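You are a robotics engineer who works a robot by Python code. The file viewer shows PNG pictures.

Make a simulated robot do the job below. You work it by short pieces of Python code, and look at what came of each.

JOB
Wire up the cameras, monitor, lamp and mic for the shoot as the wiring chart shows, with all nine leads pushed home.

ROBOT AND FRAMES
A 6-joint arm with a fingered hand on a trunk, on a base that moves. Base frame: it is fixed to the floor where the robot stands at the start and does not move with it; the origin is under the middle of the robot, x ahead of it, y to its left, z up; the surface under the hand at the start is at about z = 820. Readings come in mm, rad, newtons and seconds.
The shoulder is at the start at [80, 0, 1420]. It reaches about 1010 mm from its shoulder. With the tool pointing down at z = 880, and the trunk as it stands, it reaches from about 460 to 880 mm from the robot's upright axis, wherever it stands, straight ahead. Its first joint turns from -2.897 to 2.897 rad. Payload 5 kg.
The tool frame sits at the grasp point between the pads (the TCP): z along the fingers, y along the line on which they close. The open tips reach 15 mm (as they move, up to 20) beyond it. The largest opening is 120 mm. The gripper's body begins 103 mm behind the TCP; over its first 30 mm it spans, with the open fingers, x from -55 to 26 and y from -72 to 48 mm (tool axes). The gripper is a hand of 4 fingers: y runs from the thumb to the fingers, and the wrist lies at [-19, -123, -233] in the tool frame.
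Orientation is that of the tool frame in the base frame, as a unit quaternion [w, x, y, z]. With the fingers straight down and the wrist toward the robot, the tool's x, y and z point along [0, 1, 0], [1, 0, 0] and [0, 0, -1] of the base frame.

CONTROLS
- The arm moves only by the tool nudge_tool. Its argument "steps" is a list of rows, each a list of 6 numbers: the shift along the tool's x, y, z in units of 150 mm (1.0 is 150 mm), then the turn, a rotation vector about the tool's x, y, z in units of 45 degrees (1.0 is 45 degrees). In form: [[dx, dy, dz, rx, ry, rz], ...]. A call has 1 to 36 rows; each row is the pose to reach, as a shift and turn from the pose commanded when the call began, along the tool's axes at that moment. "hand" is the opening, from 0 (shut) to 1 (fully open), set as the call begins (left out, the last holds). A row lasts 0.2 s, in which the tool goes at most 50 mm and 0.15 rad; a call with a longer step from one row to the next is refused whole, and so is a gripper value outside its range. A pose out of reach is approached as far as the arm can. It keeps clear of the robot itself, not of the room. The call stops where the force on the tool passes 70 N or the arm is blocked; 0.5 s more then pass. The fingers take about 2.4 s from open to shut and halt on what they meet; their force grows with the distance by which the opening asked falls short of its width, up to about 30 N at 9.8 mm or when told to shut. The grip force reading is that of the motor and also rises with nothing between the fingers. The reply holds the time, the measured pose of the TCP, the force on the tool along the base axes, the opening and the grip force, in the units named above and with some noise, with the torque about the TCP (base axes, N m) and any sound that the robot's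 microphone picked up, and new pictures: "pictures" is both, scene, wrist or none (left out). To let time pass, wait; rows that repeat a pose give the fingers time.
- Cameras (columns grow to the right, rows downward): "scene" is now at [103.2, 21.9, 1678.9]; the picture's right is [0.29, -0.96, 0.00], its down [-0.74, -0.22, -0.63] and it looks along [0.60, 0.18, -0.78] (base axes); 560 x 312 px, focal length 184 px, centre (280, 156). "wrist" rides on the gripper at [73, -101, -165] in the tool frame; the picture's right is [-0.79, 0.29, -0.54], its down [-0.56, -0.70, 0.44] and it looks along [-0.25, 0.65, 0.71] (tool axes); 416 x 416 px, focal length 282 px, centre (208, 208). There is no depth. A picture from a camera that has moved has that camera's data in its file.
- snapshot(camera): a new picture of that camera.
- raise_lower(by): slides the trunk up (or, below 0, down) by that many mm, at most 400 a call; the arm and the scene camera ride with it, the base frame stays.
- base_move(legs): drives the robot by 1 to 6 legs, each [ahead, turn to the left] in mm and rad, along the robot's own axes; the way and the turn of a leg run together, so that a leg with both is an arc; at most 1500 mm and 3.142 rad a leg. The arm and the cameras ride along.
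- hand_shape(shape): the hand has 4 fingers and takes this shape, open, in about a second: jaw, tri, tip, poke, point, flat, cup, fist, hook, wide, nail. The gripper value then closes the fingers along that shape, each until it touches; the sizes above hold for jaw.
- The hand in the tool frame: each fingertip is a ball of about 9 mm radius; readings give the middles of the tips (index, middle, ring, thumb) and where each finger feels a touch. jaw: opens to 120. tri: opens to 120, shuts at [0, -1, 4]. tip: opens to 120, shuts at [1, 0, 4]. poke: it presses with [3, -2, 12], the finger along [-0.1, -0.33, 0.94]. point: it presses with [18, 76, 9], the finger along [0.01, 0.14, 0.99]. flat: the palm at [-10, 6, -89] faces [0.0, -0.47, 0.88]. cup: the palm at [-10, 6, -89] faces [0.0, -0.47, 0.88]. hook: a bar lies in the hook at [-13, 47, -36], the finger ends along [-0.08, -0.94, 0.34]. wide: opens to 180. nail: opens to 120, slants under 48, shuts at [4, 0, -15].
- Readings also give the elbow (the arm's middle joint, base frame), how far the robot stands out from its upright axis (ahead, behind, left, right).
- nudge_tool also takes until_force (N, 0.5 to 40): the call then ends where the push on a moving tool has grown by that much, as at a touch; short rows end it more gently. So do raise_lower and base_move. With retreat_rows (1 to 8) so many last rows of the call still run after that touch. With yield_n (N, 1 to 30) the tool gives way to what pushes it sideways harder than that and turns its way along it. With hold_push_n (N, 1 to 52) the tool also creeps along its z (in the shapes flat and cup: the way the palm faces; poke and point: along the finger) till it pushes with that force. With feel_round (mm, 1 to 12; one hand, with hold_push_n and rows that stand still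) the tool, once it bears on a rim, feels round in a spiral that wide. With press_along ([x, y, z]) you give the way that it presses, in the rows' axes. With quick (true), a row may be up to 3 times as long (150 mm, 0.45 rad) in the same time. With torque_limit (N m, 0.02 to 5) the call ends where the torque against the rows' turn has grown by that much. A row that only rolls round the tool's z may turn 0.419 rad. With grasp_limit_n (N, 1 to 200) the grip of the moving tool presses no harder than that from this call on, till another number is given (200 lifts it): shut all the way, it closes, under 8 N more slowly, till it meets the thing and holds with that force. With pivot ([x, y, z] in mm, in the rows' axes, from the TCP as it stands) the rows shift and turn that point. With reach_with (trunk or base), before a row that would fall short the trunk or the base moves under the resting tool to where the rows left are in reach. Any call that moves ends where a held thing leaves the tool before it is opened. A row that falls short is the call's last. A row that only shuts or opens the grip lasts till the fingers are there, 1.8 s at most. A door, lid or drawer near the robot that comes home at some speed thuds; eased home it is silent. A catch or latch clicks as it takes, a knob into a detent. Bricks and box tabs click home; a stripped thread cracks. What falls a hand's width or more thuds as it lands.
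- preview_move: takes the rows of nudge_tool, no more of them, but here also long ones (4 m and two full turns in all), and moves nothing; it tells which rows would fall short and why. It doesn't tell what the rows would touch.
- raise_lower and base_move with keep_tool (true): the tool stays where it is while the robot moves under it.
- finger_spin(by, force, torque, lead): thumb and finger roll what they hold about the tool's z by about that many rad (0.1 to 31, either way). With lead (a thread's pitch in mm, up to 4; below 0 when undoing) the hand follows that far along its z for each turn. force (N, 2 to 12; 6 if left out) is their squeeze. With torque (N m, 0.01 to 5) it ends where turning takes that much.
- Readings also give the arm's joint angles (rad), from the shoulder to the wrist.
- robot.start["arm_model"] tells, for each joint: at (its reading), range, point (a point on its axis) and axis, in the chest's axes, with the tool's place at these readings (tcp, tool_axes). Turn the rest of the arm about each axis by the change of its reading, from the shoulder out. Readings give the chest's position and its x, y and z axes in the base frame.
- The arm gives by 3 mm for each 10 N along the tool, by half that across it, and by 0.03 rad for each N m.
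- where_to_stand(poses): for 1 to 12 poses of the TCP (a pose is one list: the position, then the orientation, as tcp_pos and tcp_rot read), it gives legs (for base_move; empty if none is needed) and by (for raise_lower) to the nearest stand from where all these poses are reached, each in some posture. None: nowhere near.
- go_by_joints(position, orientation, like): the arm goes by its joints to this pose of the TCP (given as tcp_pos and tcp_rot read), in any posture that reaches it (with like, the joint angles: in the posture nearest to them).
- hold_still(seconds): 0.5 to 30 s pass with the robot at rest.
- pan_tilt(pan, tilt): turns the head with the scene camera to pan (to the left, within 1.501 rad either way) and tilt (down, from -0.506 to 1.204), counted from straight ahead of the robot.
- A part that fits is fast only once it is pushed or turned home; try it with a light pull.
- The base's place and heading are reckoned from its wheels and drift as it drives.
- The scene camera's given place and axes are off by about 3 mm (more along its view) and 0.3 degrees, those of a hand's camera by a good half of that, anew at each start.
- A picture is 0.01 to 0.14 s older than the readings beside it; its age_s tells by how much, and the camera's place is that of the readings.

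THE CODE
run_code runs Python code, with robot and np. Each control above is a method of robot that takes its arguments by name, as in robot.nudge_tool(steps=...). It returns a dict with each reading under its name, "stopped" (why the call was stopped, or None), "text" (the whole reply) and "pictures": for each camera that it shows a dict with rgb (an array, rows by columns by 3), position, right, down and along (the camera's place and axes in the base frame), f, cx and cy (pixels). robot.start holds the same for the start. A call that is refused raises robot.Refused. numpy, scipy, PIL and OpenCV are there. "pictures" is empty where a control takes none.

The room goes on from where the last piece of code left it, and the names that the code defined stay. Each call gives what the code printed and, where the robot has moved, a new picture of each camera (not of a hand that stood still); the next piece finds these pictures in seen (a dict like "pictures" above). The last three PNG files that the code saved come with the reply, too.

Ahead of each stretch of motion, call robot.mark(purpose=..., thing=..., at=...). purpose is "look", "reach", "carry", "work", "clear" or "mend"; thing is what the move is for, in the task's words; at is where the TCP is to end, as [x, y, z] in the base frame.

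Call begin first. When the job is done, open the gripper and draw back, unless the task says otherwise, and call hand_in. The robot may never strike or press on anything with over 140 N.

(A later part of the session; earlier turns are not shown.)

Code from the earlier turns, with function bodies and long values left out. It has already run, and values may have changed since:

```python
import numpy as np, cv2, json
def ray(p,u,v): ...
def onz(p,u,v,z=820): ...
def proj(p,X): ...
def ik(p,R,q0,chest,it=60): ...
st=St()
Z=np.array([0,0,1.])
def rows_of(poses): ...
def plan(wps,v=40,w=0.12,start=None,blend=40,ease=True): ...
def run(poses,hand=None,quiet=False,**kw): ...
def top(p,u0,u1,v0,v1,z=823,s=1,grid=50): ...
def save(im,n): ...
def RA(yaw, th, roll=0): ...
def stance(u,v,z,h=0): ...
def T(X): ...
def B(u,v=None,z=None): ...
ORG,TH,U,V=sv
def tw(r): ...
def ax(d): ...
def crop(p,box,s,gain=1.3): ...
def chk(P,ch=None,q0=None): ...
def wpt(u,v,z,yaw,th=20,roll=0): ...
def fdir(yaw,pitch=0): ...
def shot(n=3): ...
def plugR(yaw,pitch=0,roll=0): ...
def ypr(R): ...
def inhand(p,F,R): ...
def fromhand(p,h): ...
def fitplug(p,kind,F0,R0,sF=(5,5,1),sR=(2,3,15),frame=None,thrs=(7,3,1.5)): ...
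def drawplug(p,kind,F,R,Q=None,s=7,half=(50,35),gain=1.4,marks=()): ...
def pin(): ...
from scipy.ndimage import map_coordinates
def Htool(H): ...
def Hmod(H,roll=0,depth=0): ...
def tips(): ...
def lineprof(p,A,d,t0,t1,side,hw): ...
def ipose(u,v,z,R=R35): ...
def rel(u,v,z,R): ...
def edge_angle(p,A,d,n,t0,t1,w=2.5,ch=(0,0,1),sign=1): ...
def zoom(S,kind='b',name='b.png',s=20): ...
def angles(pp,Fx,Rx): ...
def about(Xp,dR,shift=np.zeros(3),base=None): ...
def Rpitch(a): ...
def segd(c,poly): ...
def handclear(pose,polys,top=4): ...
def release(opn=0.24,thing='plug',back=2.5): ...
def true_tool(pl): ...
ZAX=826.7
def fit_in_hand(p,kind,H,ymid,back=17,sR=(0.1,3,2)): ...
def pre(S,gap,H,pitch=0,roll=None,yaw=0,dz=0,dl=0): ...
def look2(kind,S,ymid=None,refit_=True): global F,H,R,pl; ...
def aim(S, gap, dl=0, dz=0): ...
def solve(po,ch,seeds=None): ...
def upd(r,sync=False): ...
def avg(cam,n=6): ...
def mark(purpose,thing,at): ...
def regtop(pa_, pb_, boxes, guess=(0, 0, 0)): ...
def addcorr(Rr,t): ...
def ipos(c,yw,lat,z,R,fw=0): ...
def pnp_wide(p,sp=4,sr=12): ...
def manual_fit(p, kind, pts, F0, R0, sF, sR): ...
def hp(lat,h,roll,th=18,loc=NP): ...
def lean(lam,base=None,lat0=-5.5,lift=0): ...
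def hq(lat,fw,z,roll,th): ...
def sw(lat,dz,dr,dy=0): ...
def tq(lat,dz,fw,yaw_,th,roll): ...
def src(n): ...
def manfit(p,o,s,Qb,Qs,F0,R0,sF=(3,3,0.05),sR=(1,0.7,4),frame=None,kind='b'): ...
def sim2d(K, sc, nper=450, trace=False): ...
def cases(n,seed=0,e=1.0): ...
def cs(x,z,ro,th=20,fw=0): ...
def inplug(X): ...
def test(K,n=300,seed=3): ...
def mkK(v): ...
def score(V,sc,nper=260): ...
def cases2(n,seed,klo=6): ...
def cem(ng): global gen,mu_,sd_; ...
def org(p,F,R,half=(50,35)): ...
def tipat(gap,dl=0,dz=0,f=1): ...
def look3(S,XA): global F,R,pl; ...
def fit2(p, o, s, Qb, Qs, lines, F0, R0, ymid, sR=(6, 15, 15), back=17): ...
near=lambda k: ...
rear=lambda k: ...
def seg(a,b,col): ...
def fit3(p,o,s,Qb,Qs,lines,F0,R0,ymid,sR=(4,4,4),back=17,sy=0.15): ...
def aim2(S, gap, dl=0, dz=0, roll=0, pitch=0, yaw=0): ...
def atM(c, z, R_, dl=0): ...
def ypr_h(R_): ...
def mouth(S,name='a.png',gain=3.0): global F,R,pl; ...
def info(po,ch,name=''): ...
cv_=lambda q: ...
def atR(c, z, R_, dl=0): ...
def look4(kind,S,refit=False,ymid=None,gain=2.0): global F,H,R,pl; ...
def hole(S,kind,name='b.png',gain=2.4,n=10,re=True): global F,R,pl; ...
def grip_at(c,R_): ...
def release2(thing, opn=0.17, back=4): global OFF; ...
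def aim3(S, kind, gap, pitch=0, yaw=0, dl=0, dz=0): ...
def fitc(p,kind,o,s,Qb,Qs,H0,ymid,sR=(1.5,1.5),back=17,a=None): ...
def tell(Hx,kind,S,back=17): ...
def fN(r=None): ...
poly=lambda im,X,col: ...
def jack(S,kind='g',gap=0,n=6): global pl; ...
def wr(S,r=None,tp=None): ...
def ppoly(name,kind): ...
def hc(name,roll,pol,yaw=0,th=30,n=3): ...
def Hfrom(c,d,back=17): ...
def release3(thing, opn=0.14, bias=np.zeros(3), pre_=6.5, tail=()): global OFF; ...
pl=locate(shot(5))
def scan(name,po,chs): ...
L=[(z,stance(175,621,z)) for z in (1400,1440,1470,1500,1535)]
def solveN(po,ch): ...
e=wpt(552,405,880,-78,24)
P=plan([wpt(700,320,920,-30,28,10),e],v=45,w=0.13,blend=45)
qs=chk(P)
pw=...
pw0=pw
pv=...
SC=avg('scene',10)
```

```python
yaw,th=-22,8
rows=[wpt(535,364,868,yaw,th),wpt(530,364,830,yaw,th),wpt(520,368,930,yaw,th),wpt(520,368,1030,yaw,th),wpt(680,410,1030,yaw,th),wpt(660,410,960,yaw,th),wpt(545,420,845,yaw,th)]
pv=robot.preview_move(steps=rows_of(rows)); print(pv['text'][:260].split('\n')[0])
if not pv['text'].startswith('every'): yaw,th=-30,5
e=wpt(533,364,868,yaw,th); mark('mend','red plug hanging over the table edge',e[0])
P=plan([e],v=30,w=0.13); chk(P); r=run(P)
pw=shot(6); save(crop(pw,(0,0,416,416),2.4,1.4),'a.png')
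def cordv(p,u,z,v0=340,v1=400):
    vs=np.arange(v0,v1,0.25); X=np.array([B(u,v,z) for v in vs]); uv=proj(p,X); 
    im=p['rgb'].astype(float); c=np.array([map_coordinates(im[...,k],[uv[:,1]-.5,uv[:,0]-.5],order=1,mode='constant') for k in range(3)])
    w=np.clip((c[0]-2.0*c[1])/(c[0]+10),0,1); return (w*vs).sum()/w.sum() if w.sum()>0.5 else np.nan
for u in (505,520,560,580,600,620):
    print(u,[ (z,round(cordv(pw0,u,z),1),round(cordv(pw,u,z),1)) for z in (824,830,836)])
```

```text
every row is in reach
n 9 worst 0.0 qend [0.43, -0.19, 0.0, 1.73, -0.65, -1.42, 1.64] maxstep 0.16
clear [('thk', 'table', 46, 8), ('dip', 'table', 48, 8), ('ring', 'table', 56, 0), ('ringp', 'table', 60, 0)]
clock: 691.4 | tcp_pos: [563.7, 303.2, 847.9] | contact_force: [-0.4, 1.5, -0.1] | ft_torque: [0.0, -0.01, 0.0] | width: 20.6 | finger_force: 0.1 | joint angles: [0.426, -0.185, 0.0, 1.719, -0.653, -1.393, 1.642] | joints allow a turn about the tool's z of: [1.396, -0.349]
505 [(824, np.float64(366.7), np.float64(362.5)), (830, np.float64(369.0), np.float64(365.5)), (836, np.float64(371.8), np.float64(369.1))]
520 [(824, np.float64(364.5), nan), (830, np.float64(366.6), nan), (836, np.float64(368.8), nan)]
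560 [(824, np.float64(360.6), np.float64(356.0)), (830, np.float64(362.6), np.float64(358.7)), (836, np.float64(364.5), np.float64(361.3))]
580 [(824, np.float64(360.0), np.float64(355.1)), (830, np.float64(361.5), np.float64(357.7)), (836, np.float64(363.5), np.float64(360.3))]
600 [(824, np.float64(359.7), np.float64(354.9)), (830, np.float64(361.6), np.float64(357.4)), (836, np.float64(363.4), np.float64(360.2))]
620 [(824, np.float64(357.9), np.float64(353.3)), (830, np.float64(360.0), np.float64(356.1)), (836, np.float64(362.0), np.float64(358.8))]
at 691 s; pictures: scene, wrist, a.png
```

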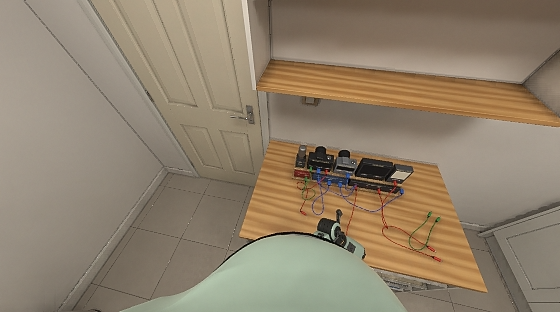

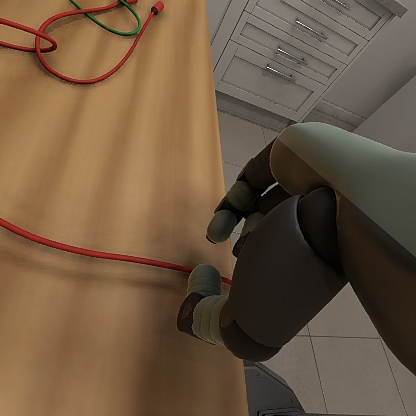

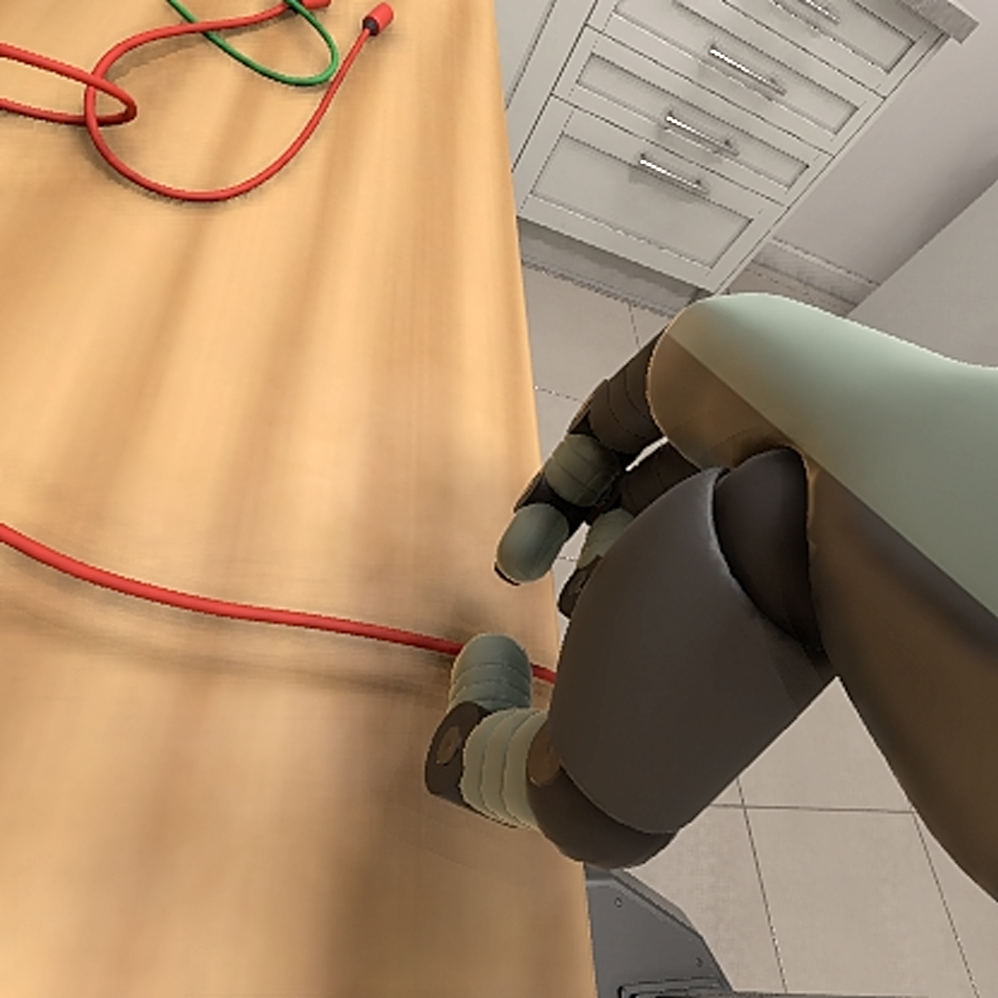

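```python
def cwidth(p,a,b):
    # sub-pixel width and centre of the red cord between pixels a and b
    a=np.array(a,float); b=np.array(b,float); d=(b-a)/np.linalg.norm(b-a); n=np.array([-d[1],d[0]]); im=p['rgb'].astype(float); W=[];C=[]
    ts=np.arange(-9,9.01,0.25)
    for s in np.linspace(0,1,12):
        c=a+(b-a)*s; pts=c+ts[:,None]*n; col=np.array([map_coordinates(im[...,k],[pts[:,1]-.5,pts[:,0]-.5],order=1) for k in range(3)]).T
        g=col[:,1]; bg=np.linspace(g[:6].mean(),g[-6:].mean(),len(g)); m=g<(bg+g.min())/2; i=np.where(m)[0]
        f=g-(bg+g.min())/2; t0=np.interp(0,[f[i[0]],f[i[0]-1]],[ts[i[0]],ts[i[0]-1]]); t1=np.interp(0,[f[i[-1]],f[i[-1]+1]],[ts[i[-1]],ts[i[-1]+1]])
        W.append(t1-t0); C.append(c+n*(t0+t1)/2)
    C=np.mean(C,0); w=np.median(W); r1=ray(p,*(C+n*w/2))[1]; r2=ray(p,*(C-n*w/2))[1]
    return np.arccos(r1@r2/np.linalg.norm(r1)/np.linalg.norm(r2)),C
ang,C=cwidth(pl,(157,286),(175,291)); X=onz(pl,*C,856); D=ang*np.linalg.norm(X-pl['position']); print('diam',D,T(X))
ang,C=cwidth(pl,(212,163),(235,166)); X=onz(pl,*C,853); print('diam',ang*np.linalg.norm(X-pl['position']),T(X))
for p,a,b in ((pw,(165,264),(185,269)),(pw,(110,255),(140,260)),(pw,(50,243),(75,250)),(pw0,(175,241),(190,228)),(pw0,(135,284),(150,267)),(pw0,(85,337),(100,323)),(pl,(285,356),(310,373))):
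    ang,C=cwidth(p,a,b); o_,d_=ray(p,*C); print(T(o_+d_/np.linalg.norm(d_)*D/ang).round(1))
print(tips(),[proj(pw,B(t[0],t[1],821)).round()*2.4 for t in tips()])
```

```text
diam 4.001058442815526 [835.58 309.68 856.  ]
diam 3.8335396423930295 [826.95 176.61 853.  ]
[544.1 354.9 819. ]
[584.9 358.1 831.1]
[625.  356.3 832.4]
[519.4 364.3 823.5]
[574.6 362.2 831.1]
[624.1 358.8 828.6]
[720.2 329.9 844.8]
[[527.6, 344.4, 863.8], [517.6, 374.4, 901.5], [497.4, 385.3, 907.8], [542.1, 381.3, 864.1]] [array([468. , 616.8]), array([496.8, 705.6]), array([554.4, 744. ]), array([427.2, 722.4])]
at 691 s; pictures: none, as the robot has not moved
```

```python
Rg=RA(yaw,th); c=B(536,365.5,ZAX)
r=run(plan([atR(c,843,Rg)],v=12,ease=False),hand=0.24,quiet=True); pa=shot(4)
r=run([atR(c,837,Rg),atR(c,832,Rg),atR(c,829,Rg)],until_force=3); print('down',pin().round(1),tw(r))
pw=shot(6); save(crop(pw,(100,160,300,360),5,1.5),'a.png')
for u in (560,580,600): print(u,[ (z,float(round(cordv(pw0,u,z),1)),float(round(cordv(pw,u,z),1))) for z in (824,830,836,850)])
```

```text
STOPPED stopped in row 3: the force on the tool changed by as much as was asked; the commanded pose now lies on the row's line, as far along as the tool got
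clock: 693.6 | tcp_pos: [568.0, 302.0, 813.1] | contact_force: [-0.3, -0.9, 0.5] | ft_torque: [0.02, -0.01, 0.01] | width: 28.4 | finger_force: 0.1 | touch: [-, -, -, [-2.1, -16.9, -7.6]] | joint angles: [0.419, -0.161, 0.0, 1.595, -0.668, -1.316, 1.714] | joints allow a turn about the tool's z of: [1.745, -0.524] | stopped in row 3: the force on the tool changed by as much as was asked; the commanded pose now lies on the row's line, as far along as the tool got
down [539.5 362.  829.4] [None, None, None, [541.7, 379.2, 820.2]]
560 [(824, 360.6, 356.1), (830, 362.6, 359.3), (836, 364.5, 362.7), (850, 369.4, 370.6)]
580 [(824, 360.0, 355.1), (830, 361.5, 358.2), (836, 363.5, 361.5), (850, 368.1, 369.3)]
600 [(824, 359.7, 354.9), (830, 361.6, 358.0), (836, 363.4, 361.2), (850, 367.8, 368.8)]
at 694 s; pictures: scene, wrist, a.png
```

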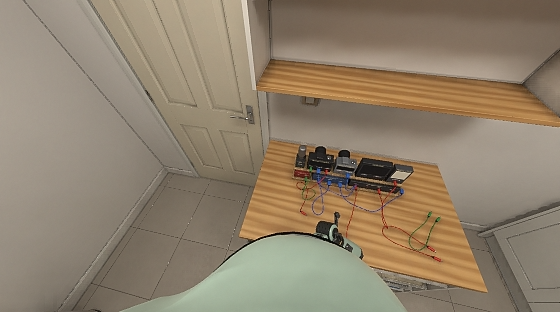

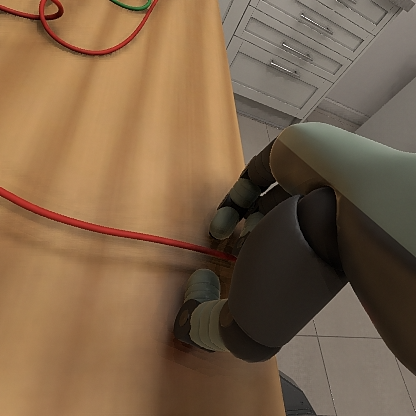

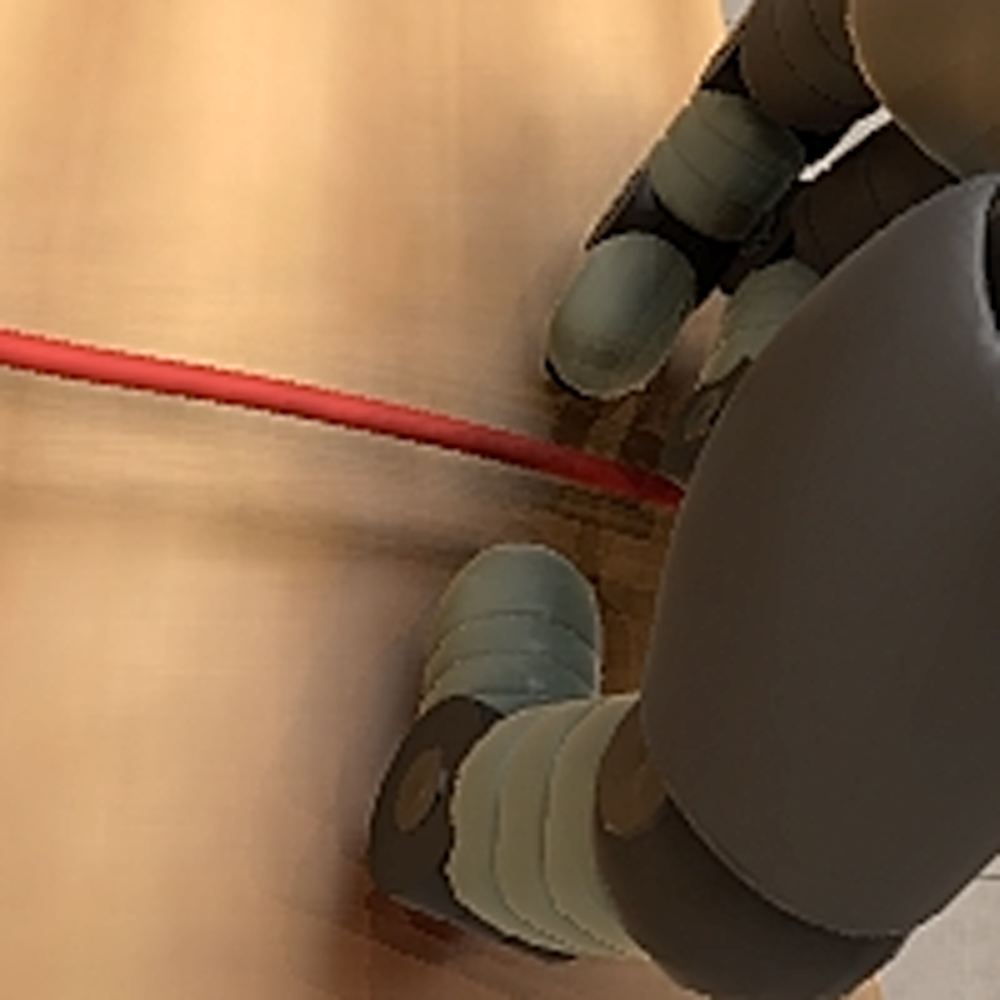

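```python
r=run([(st.cp,st.cR)]*6,hand=0,grasp_limit_n=6,hold_push_n=2.5,press_along=ax(-Z)); print(tw(r),r['fingertips'])
mark('mend','red plug hanging over the table edge',st.p+200*Z)
r=run([(st.cp+z*Z+a*U,st.cR) for z,a in ((3,0),(9,-1),(18,-3),(28,-5),(36,-7))]); print(r['fingertips'],pin().round(1))
pw=shot(6); save(crop(pw,(100,160,300,360),5,1.7),'a.png')
```

```text
clock: 695.9 | tcp_pos: [567.8, 302.1, 812.4] | contact_force: [-0.2, 0.4, 2.1] | mean force: [0.02, 0.45, 2.59] | ft_torque: [0.04, 0.02, 0.01] | width: 0.0 | finger_force: 6.4 | touch: [-, -, -, [-0.8, -3.2, -7.2]] | joint angles: [0.421, -0.162, 0.0, 1.593, -0.67, -1.314, 1.716] | joints allow a turn about the tool's z of: [1.745, -0.524]
[None, None, None, [537.7, 366.1, 819.4]] [[6.2, 4.9, -15.4], [-10.9, -5.2, -60.5], [-32.7, -8.2, -70.0], [3.1, -10.8, -17.1]]
clock: 697.5 | tcp_pos: [561.5, 303.9, 849.0] | contact_force: [5.6, -1.4, -1.2] | ft_torque: [0.01, 0.13, 0.02] | width: 0.0 | finger_force: 5.4 | joint angles: [0.428, -0.194, 0.0, 1.73, -0.654, -1.393, 1.642] | joints allow a turn about the tool's z of: [1.396, -0.175]
[[5.9, 3.6, -15.0], [-10.2, -3.4, -62.6], [-32.9, -7.3, -72.3], [3.5, -11.7, -16.7]] [532.8 363.1 865.3]
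at 698 s; pictures: scene, wrist, a.png
```

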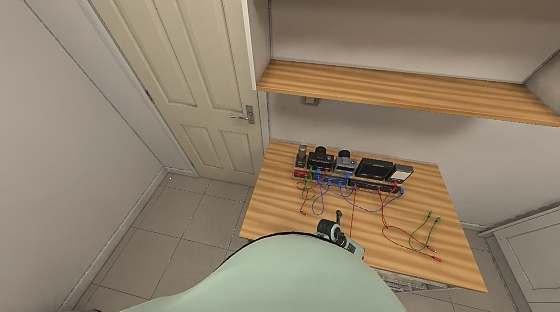

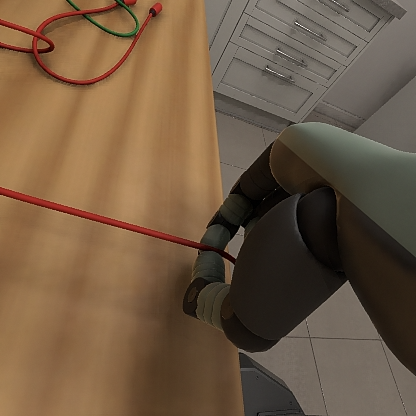

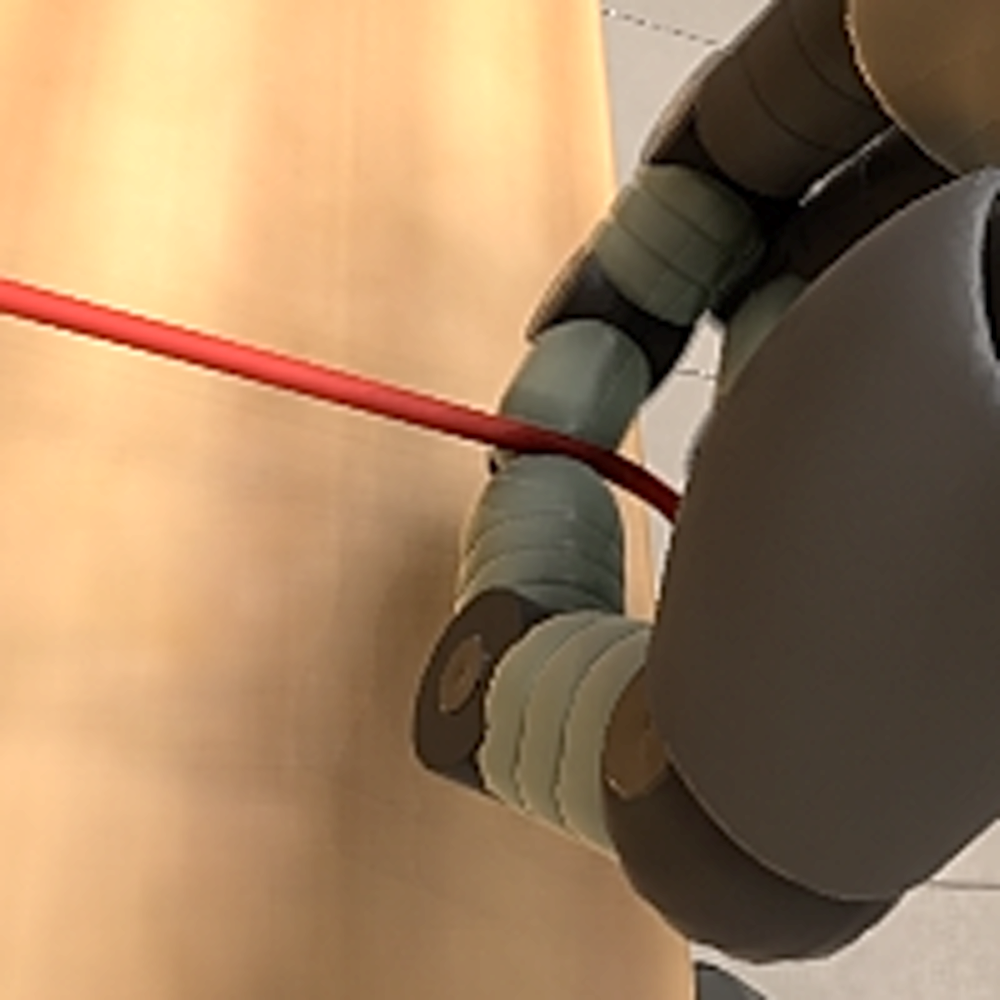

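```python
mark('mend','red plug hanging over the table edge',wpt(770,418,1008,yaw,th)[0])
r=run([wpt(541,363,870,yaw,th),wpt(549,364,882,yaw,th)],quiet=True); print(r['contact_force'])
r=run(plan([wpt(575,368,940,yaw,th),wpt(612,376,982,yaw,th)],v=8,blend=20,ease=False),until_force=3)
pw=shot(4); save(crop(pw,(0,0,416,416),2.2,1.5),'a.png')
```

```text
[-0.1, 0.5, -0.1]
clock: 704.5 | tcp_pos: [640.7, 307.9, 967.2] | contact_force: [0.1, -0.9, 0.0] | ft_torque: [0.02, 0.04, 0.0] | width: 0.0 | finger_force: 4.3 | joint angles: [0.312, -0.007, 0.0, 1.895, -0.66, -1.758, 1.52] | joints allow a turn about the tool's z of: [0.349, -3.142]
at 705 s; pictures: scene, wrist, a.png
```

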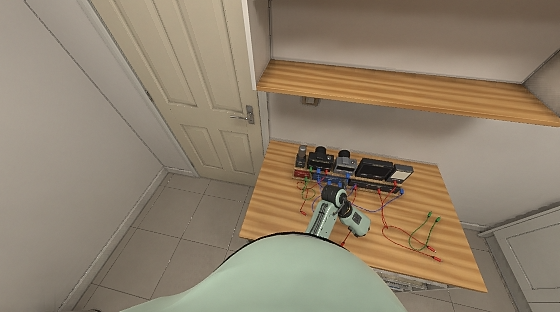

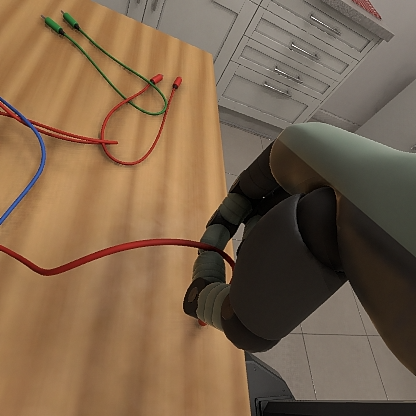

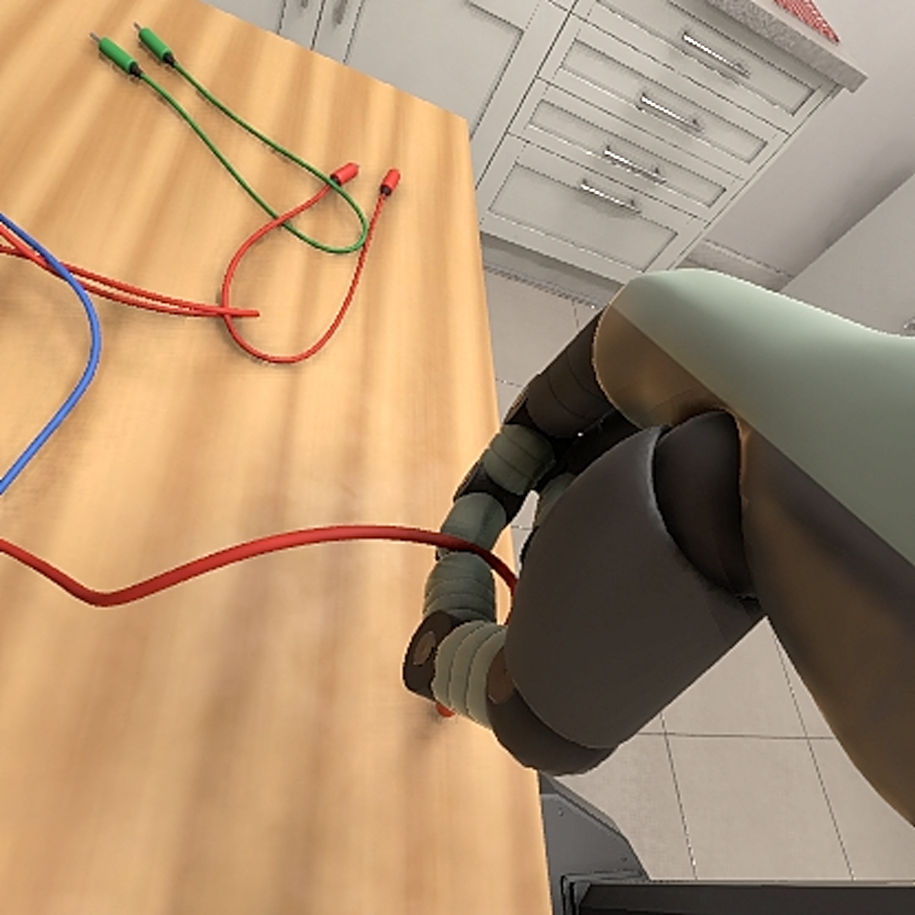

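```python
print(T(onz(pw,202,324,826)),T(onz(pw,202,324,835)),pin())
SC=avg('scene',8); save(crop(SC,(320,200,380,260),14,1.3),'b.png')
P=plan([wpt(700,398,990,yaw,th),wpt(765,416,995,yaw,th)],v=16,blend=20); chk(P); r=run(P)
pw=shot(4); save(crop(pw,(0,0,416,416),2.2,1.5),'a.png'); SC=avg('scene',8); save(crop(SC,(290,170,380,250),10,1.3),'c.png')
```

```text
[547.65 389.16 826.  ] [551.76 390.98 835.  ] [611.22 375.58 983.53]
n 12 worst 0.0 qend [0.14, 0.34, 0.0, 1.48, -0.68, -1.8, 1.69] maxstep 0.05
clear [('thk', 'black', 114, 11), ('thk', 'grey', 115, 11), ('thumbb', 'black', 116, 11), ('thumbb', 'grey', 121, 11)]
clock: 707.4 | tcp_pos: [797.0, 330.6, 979.9] | contact_force: [-0.4, -0.8, -0.1] | ft_torque: [-0.04, 0.01, -0.01] | width: 0.0 | finger_force: 2.8 | joint angles: [0.147, 0.342, 0.0, 1.475, -0.67, -1.799, 1.693] | joints allow a turn about the tool's z of: [0.524, -3.84]
at 709 s; pictures: scene, wrist, b.png, a.png, c.png
```

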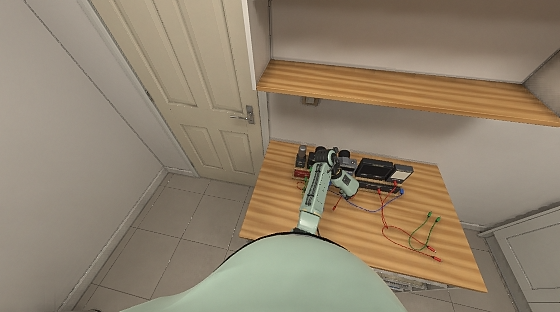

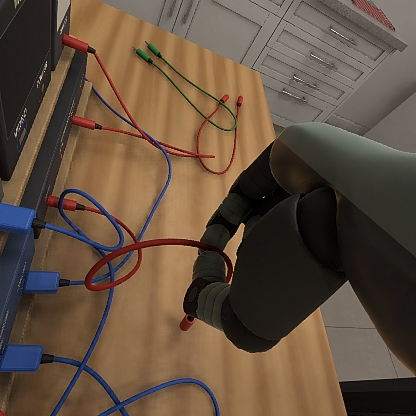

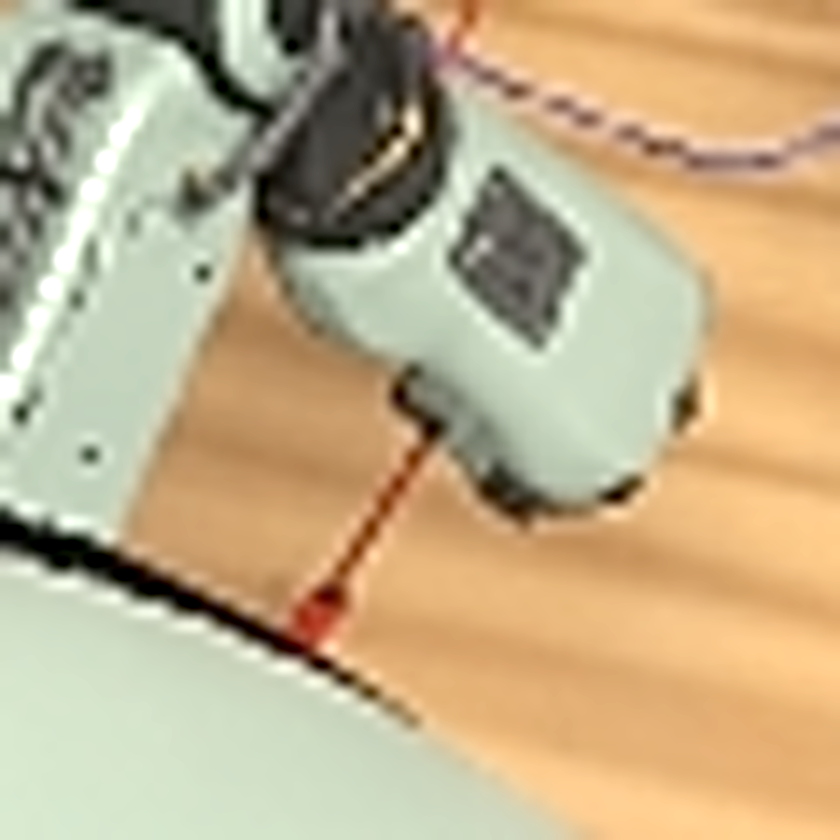

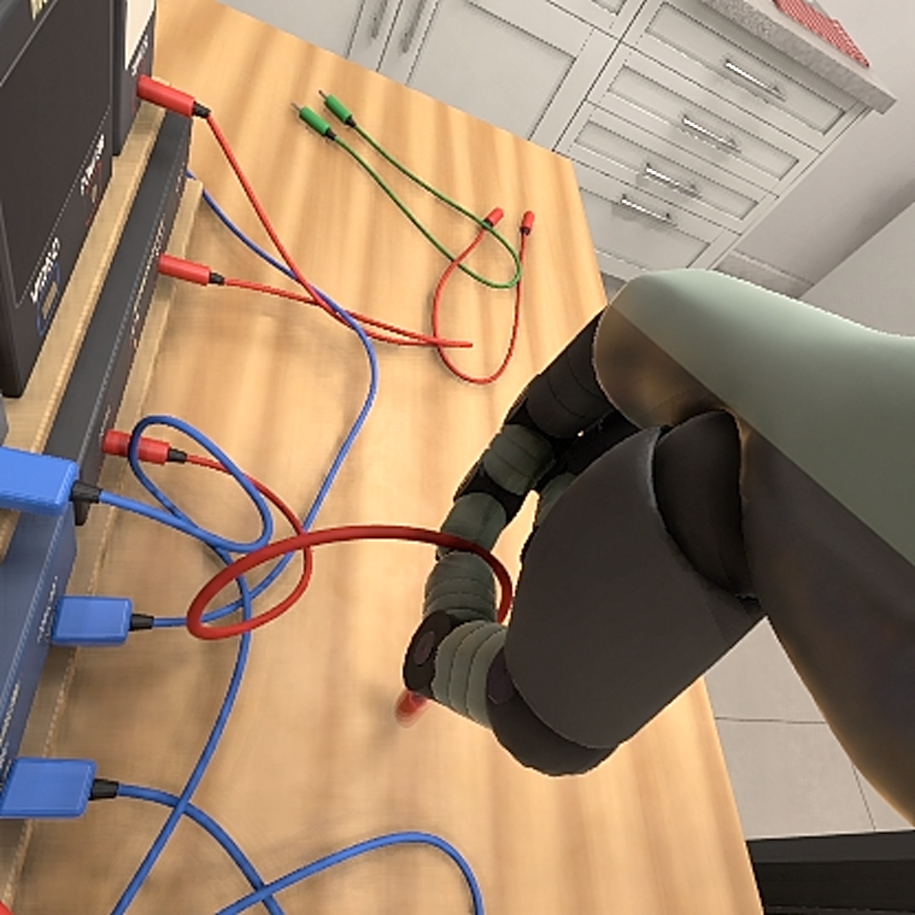

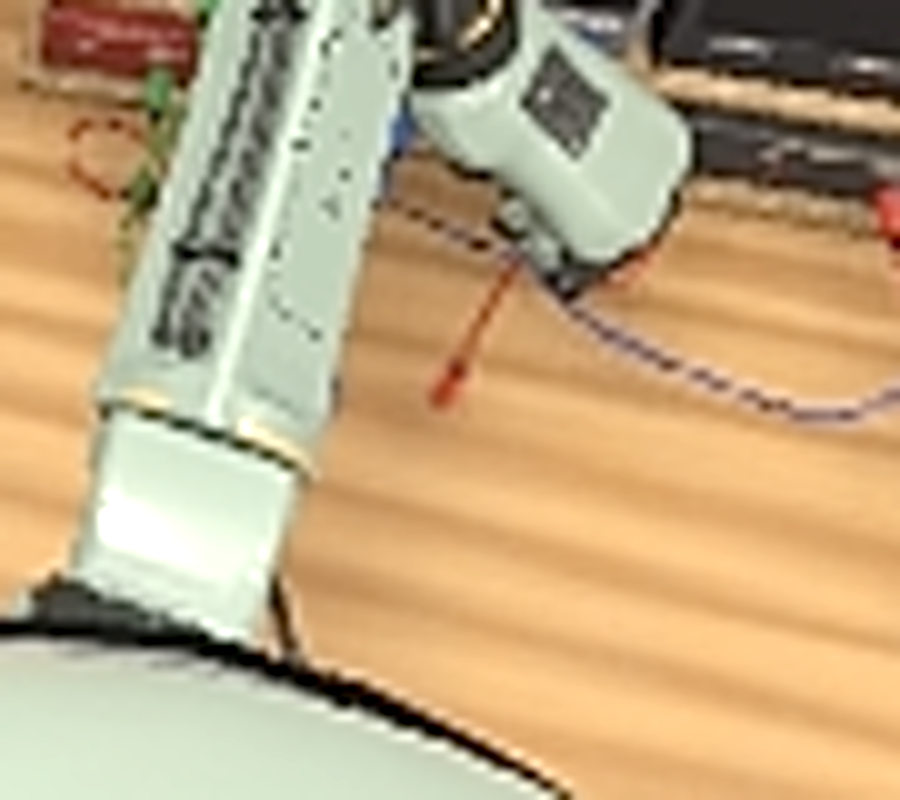

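```python
def tri(pa,a,pb,b):
    o1,d1=ray(pa,*a); o2,d2=ray(pb,*b); t=np.linalg.lstsq(np.array([d1,-d2]).T,o2-o1,rcond=None)[0]; return (o1+t[0]*d1+o2+t[1]*d2)/2,np.linalg.norm(o1+t[0]*d1-o2-t[1]*d2)
X,err=tri(SC,(334.3,210),pw,(185,326)); print(T(X),err)
e=wpt(590,405,862,yaw,th); mark('mend','lay the red plug on the table',e[0])
P=plan([wpt(748,417,985,yaw,th),wpt(712,416,962,yaw,th),wpt(660,412,925,yaw,th),e],v=14,blend=15); chk(P); r=run(P)
pw=shot(4); save(crop(pw,(0,0,416,416),2.2,1.5),'a.png'); SC=avg('scene',8); save(top(SC,520,900,200,560,s=2.5),'c.png')
```

```text
[719.36 429.16 832.41] 2.4078699735447615
n 17 worst 0.0 qend [0.24, -0.09, 0.0, 1.63, -0.66, -1.52, 1.79] maxstep 0.03
clear [('thk', 'table', 40, 16), ('dip', 'table', 42, 16), ('ring', 'table', 50, 16), ('ringp', 'table', 54, 16)]
clock: 713.0 | tcp_pos: [620.6, 339.2, 845.9] | contact_force: [0.6, 0.2, -0.4] | ft_torque: [0.03, 0.02, -0.01] | width: 0.0 | finger_force: 6.0 | joint angles: [0.253, -0.087, 0.0, 1.625, -0.651, -1.515, 1.78] | joints allow a turn about the tool's z of: [1.396, -0.698]
at 715 s; pictures: scene, wrist, a.png, c.png
```

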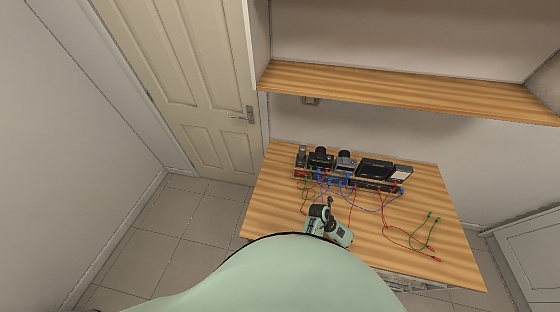

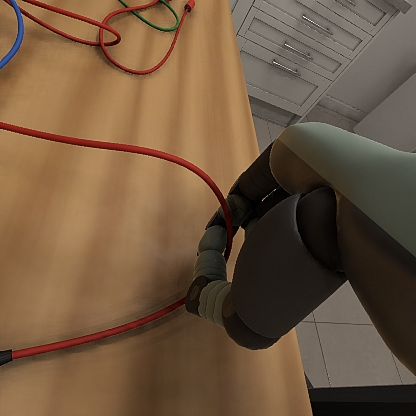

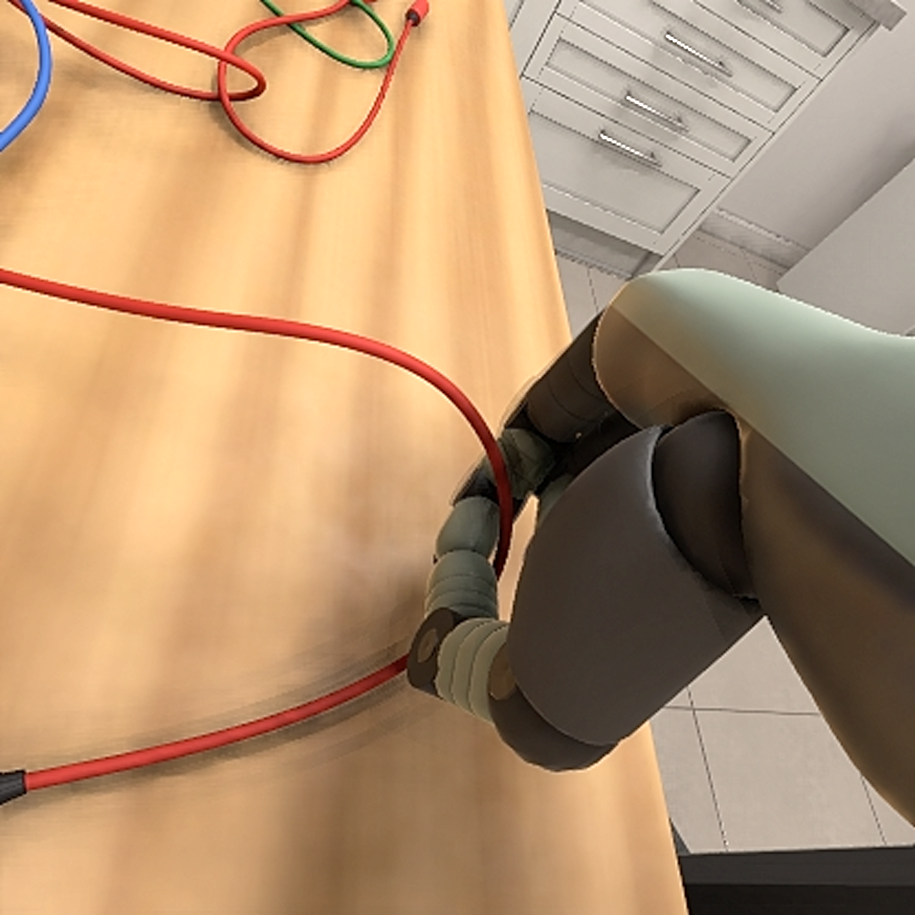

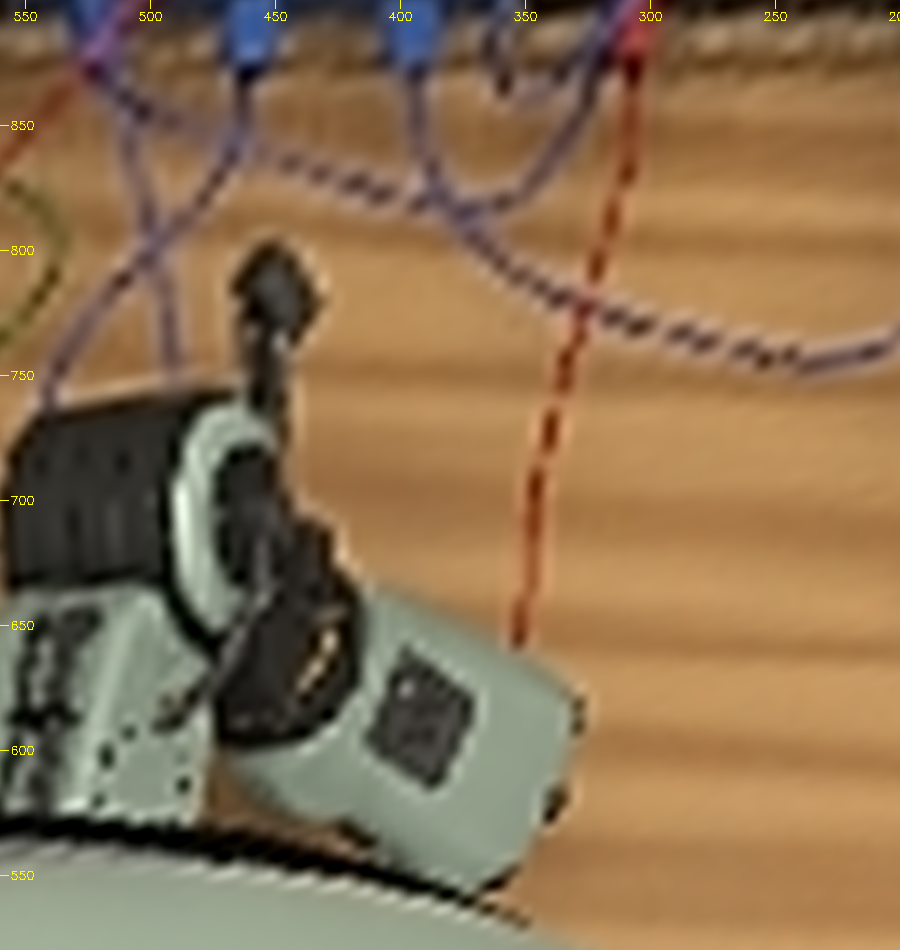

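```python
print(T(onz(pw,5,357,826)),T(onz(pw,100,335,823)),T(onz(pw,180,305,823)))
e=wpt(596,378,880,yaw,th); mark('clear','cord of the red lead',e[0])
r=run([wpt(591,402,860,yaw,th),wpt(592,397,859,yaw,th),wpt(593,391,859,yaw,th),wpt(594,385,861,yaw,th),wpt(595,380,868,yaw,th),e],hand=0.55); print(r['fingertips'])
pw=shot(4); save(crop(pw,(0,0,416,416),2.2,1.5),'a.png')
```

```text
[692.15 461.25 826.  ] [647.02 449.62 823.  ] [595.65 429.01 823.  ]
clock: 716.2 | tcp_pos: [624.3, 312.0, 863.6] | contact_force: [-0.8, -0.6, 0.5] | ft_torque: [-0.01, -0.02, -0.02] | width: 65.3 | finger_force: 0.1 | joint angles: [0.321, -0.061, 0.0, 1.655, -0.646, -1.517, 1.693] | joints allow a turn about the tool's z of: [1.222, -4.014]
[[-0.1, 41.9, 0.0], [-11.2, -4.2, -56.2], [-32.8, -9.6, -65.3], [0.8, -42.9, -1.4]]
at 716 s; pictures: scene, wrist, a.png
```

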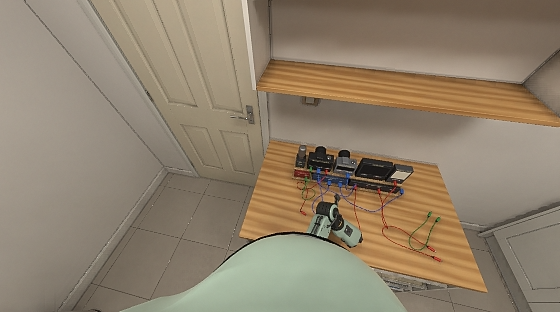

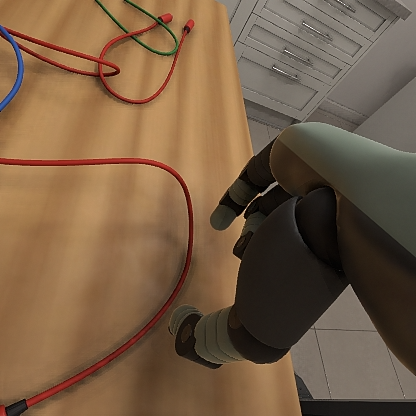

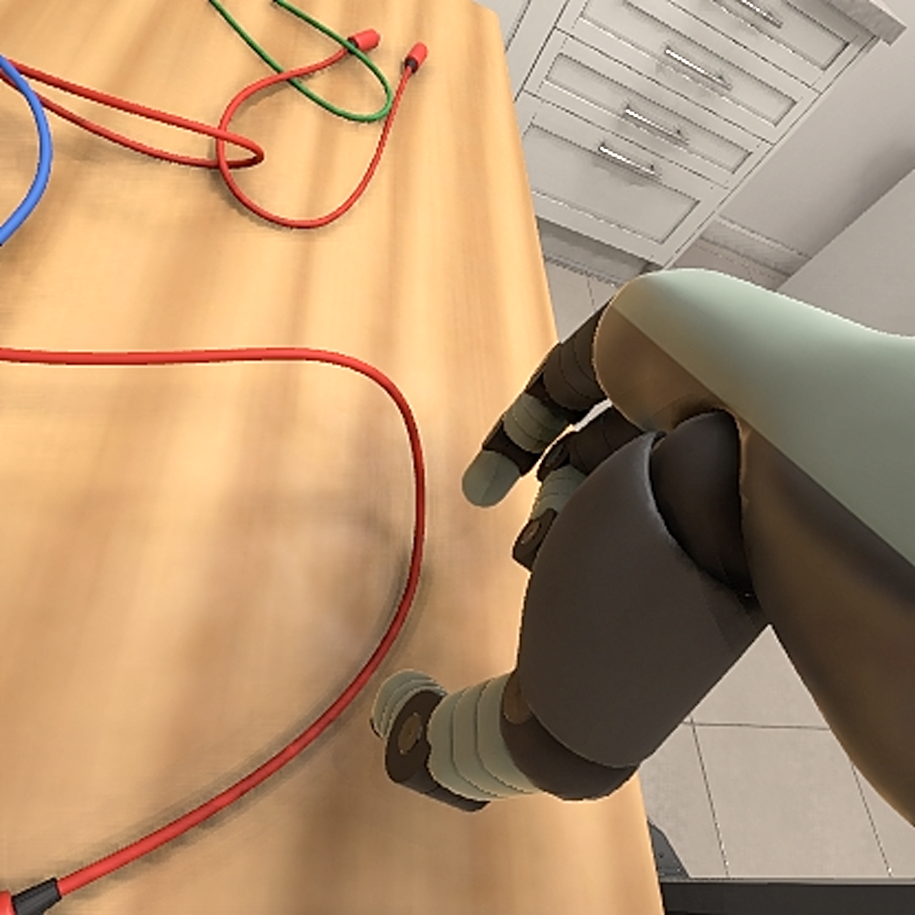

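```python
a=T(onz(pw,25,404,824.5)); b=T(onz(pw,5,412,826)); print(a,b)
e=wpt(708,458,872,12,27); mark('reach','red lead plug for GREY CAMERA POWER',e[0])
P=plan([wpt(640,410,895,-10,15),e],v=32,w=0.12,blend=25); chk(P)
pv=robot.preview_move(steps=rows_of(P+[wpt(708,466,836,14,27),wpt(712,440,830,10,27)])); print(pv['text'][:200].split('\n')[0])
if pv['text'].startswith('every'):
    r=run(P,hand=0.18)
    pw=shot(6); save(crop(pw,(0,0,416,416),2.2,1.4),'a.png'); save(top(pw,660,800,400,540,z=825,s=6,grid=20),'b.png')
```

```text
[685.07 456.46 824.5 ] [693.36 459.4  826.  ]
n 7 worst 0.0 qend [0.22, -0.14, 0.0, 1.62, -0.55, -0.88, 1.53] maxstep 0.14
clear [('ring', 'table', 45, 6), ('thk', 'table', 49, 6), ('ringp', 'table', 49, 6), ('dip', 'table', 51, 6)]
every row is in reach
clock: 718.1 | tcp_pos: [749.3, 379.9, 858.6] | contact_force: [0.3, 0.2, 0.4] | ft_torque: [-0.04, 0.02, -0.01] | width: 22.9 | finger_force: 0.2 | joint angles: [0.223, -0.14, 0.0, 1.625, -0.534, -0.878, 1.518] | joints allow a turn about the tool's z of: [2.094, -0.524]
at 718 s; pictures: scene, wrist, a.png, b.png
```

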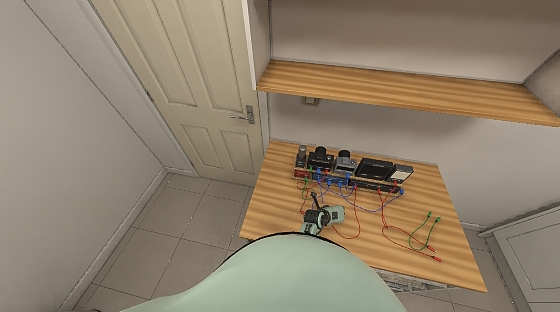

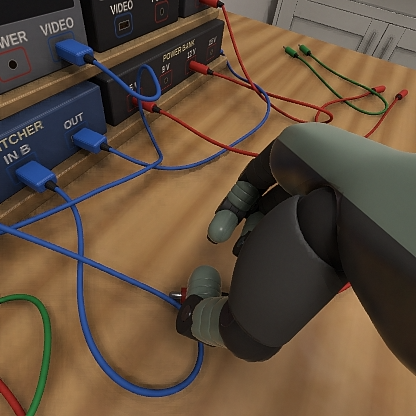

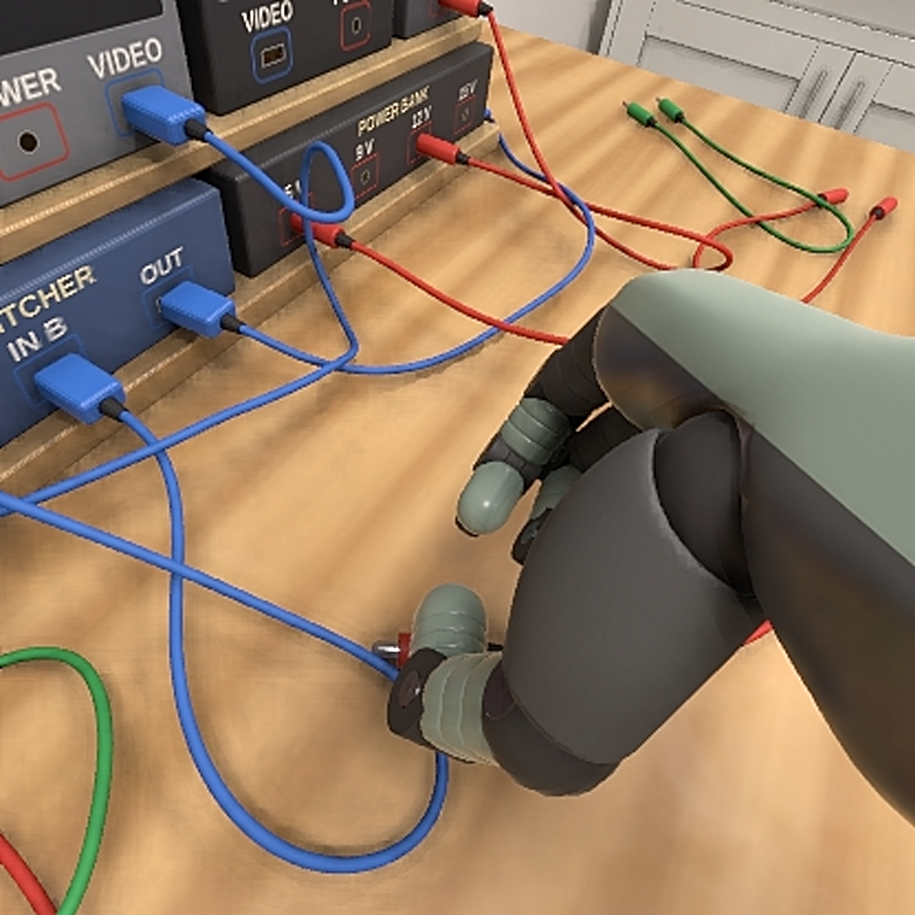

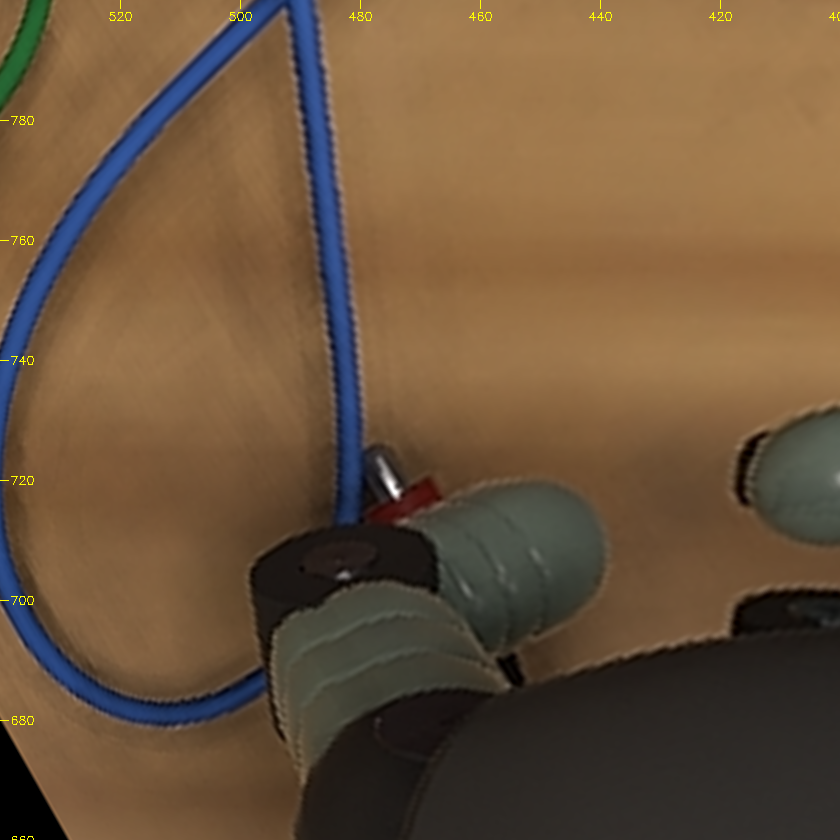

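```python
F,R,Q,e_=fitplug(pw,'r',B(717,474.5,ZAX),plugR(29),sF=(2,2,0.05),sR=(0.1,0.5,3),frame=np.eye(3),thrs=(3,2,1.2)); print(T(F),ypr(R),e_,len(Q))
save(drawplug(pw,'r',F,R,Q,half=(45,30),gain=1.5,s=9),'b.png')
c=F-17*R[:,0]; l0=np.cross(Z,fdir(26)); c1=c-3.0*l0
P=plan([atR(c-2*l0,858,RA(24,27)),atR(c1,843,RA(26,27))],v=16,blend=8,ease=False)
r=run(P,quiet=True); print(pin(),T(c1))
rows=[atR(c1,838.5,RA(26,27))]+[atR(c1-d*np.cross(Z,fdir(21)),z,RA(y,27)) for d,z,y in ((4,837.5,25),(10,837.2,23),(16,836.5,21),(22,835.3,19.5),(27,833.5,18),(30,831.3,17),(30.5,829.5,17))]
r=run(rows,until_force=3); print('down',pin().round(1),tw(r))
pw=shot(6); F,R,Q,e_=fitplug(pw,'r',*fromhand(pw,Hfrom([1.2,-6,-13],[0.89,0,0.45])),sF=(6,6,0.05),sR=(0.1,0.5,8),frame=np.eye(3),thrs=(12,7,3,1.5)); print(T(F),ypr(R),e_,len(Q))
save(drawplug(pw,'r',F,R,Q,half=(60,55),gain=1.4,s=8),'a.png'); H=inhand(pw,F,R); t=Htool(H); print(t[0]-17*t[1][:,0],t[1][:,0])
```

```text
[716.8  474.71 826.7 ] [32.01 -0.01  0.  ] 0.46479001047492635 28
[703.58 461.89 845.53] [703.7 463.  826.7]
clock: 721.3 | tcp_pos: [755.0, 355.4, 814.0] | contact_force: [0.3, 0.9, 0.2] | ft_torque: [0.0, -0.01, 0.03] | width: 22.8 | finger_force: 0.0 | joint angles: [0.332, -0.089, 0.0, 1.442, -0.454, -0.663, 1.367] | joints allow a turn about the tool's z of: [2.269, -0.349]
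down [714.4 434.7 829.8] []
[732.04 447.75 827.22] [22.51  0.28  0.16] 0.4569187802053818 124
[  6.79  -6.44 -10.18] [ 0.89 -0.1   0.45]
at 721 s; pictures: scene, wrist, b.png, a.png
```

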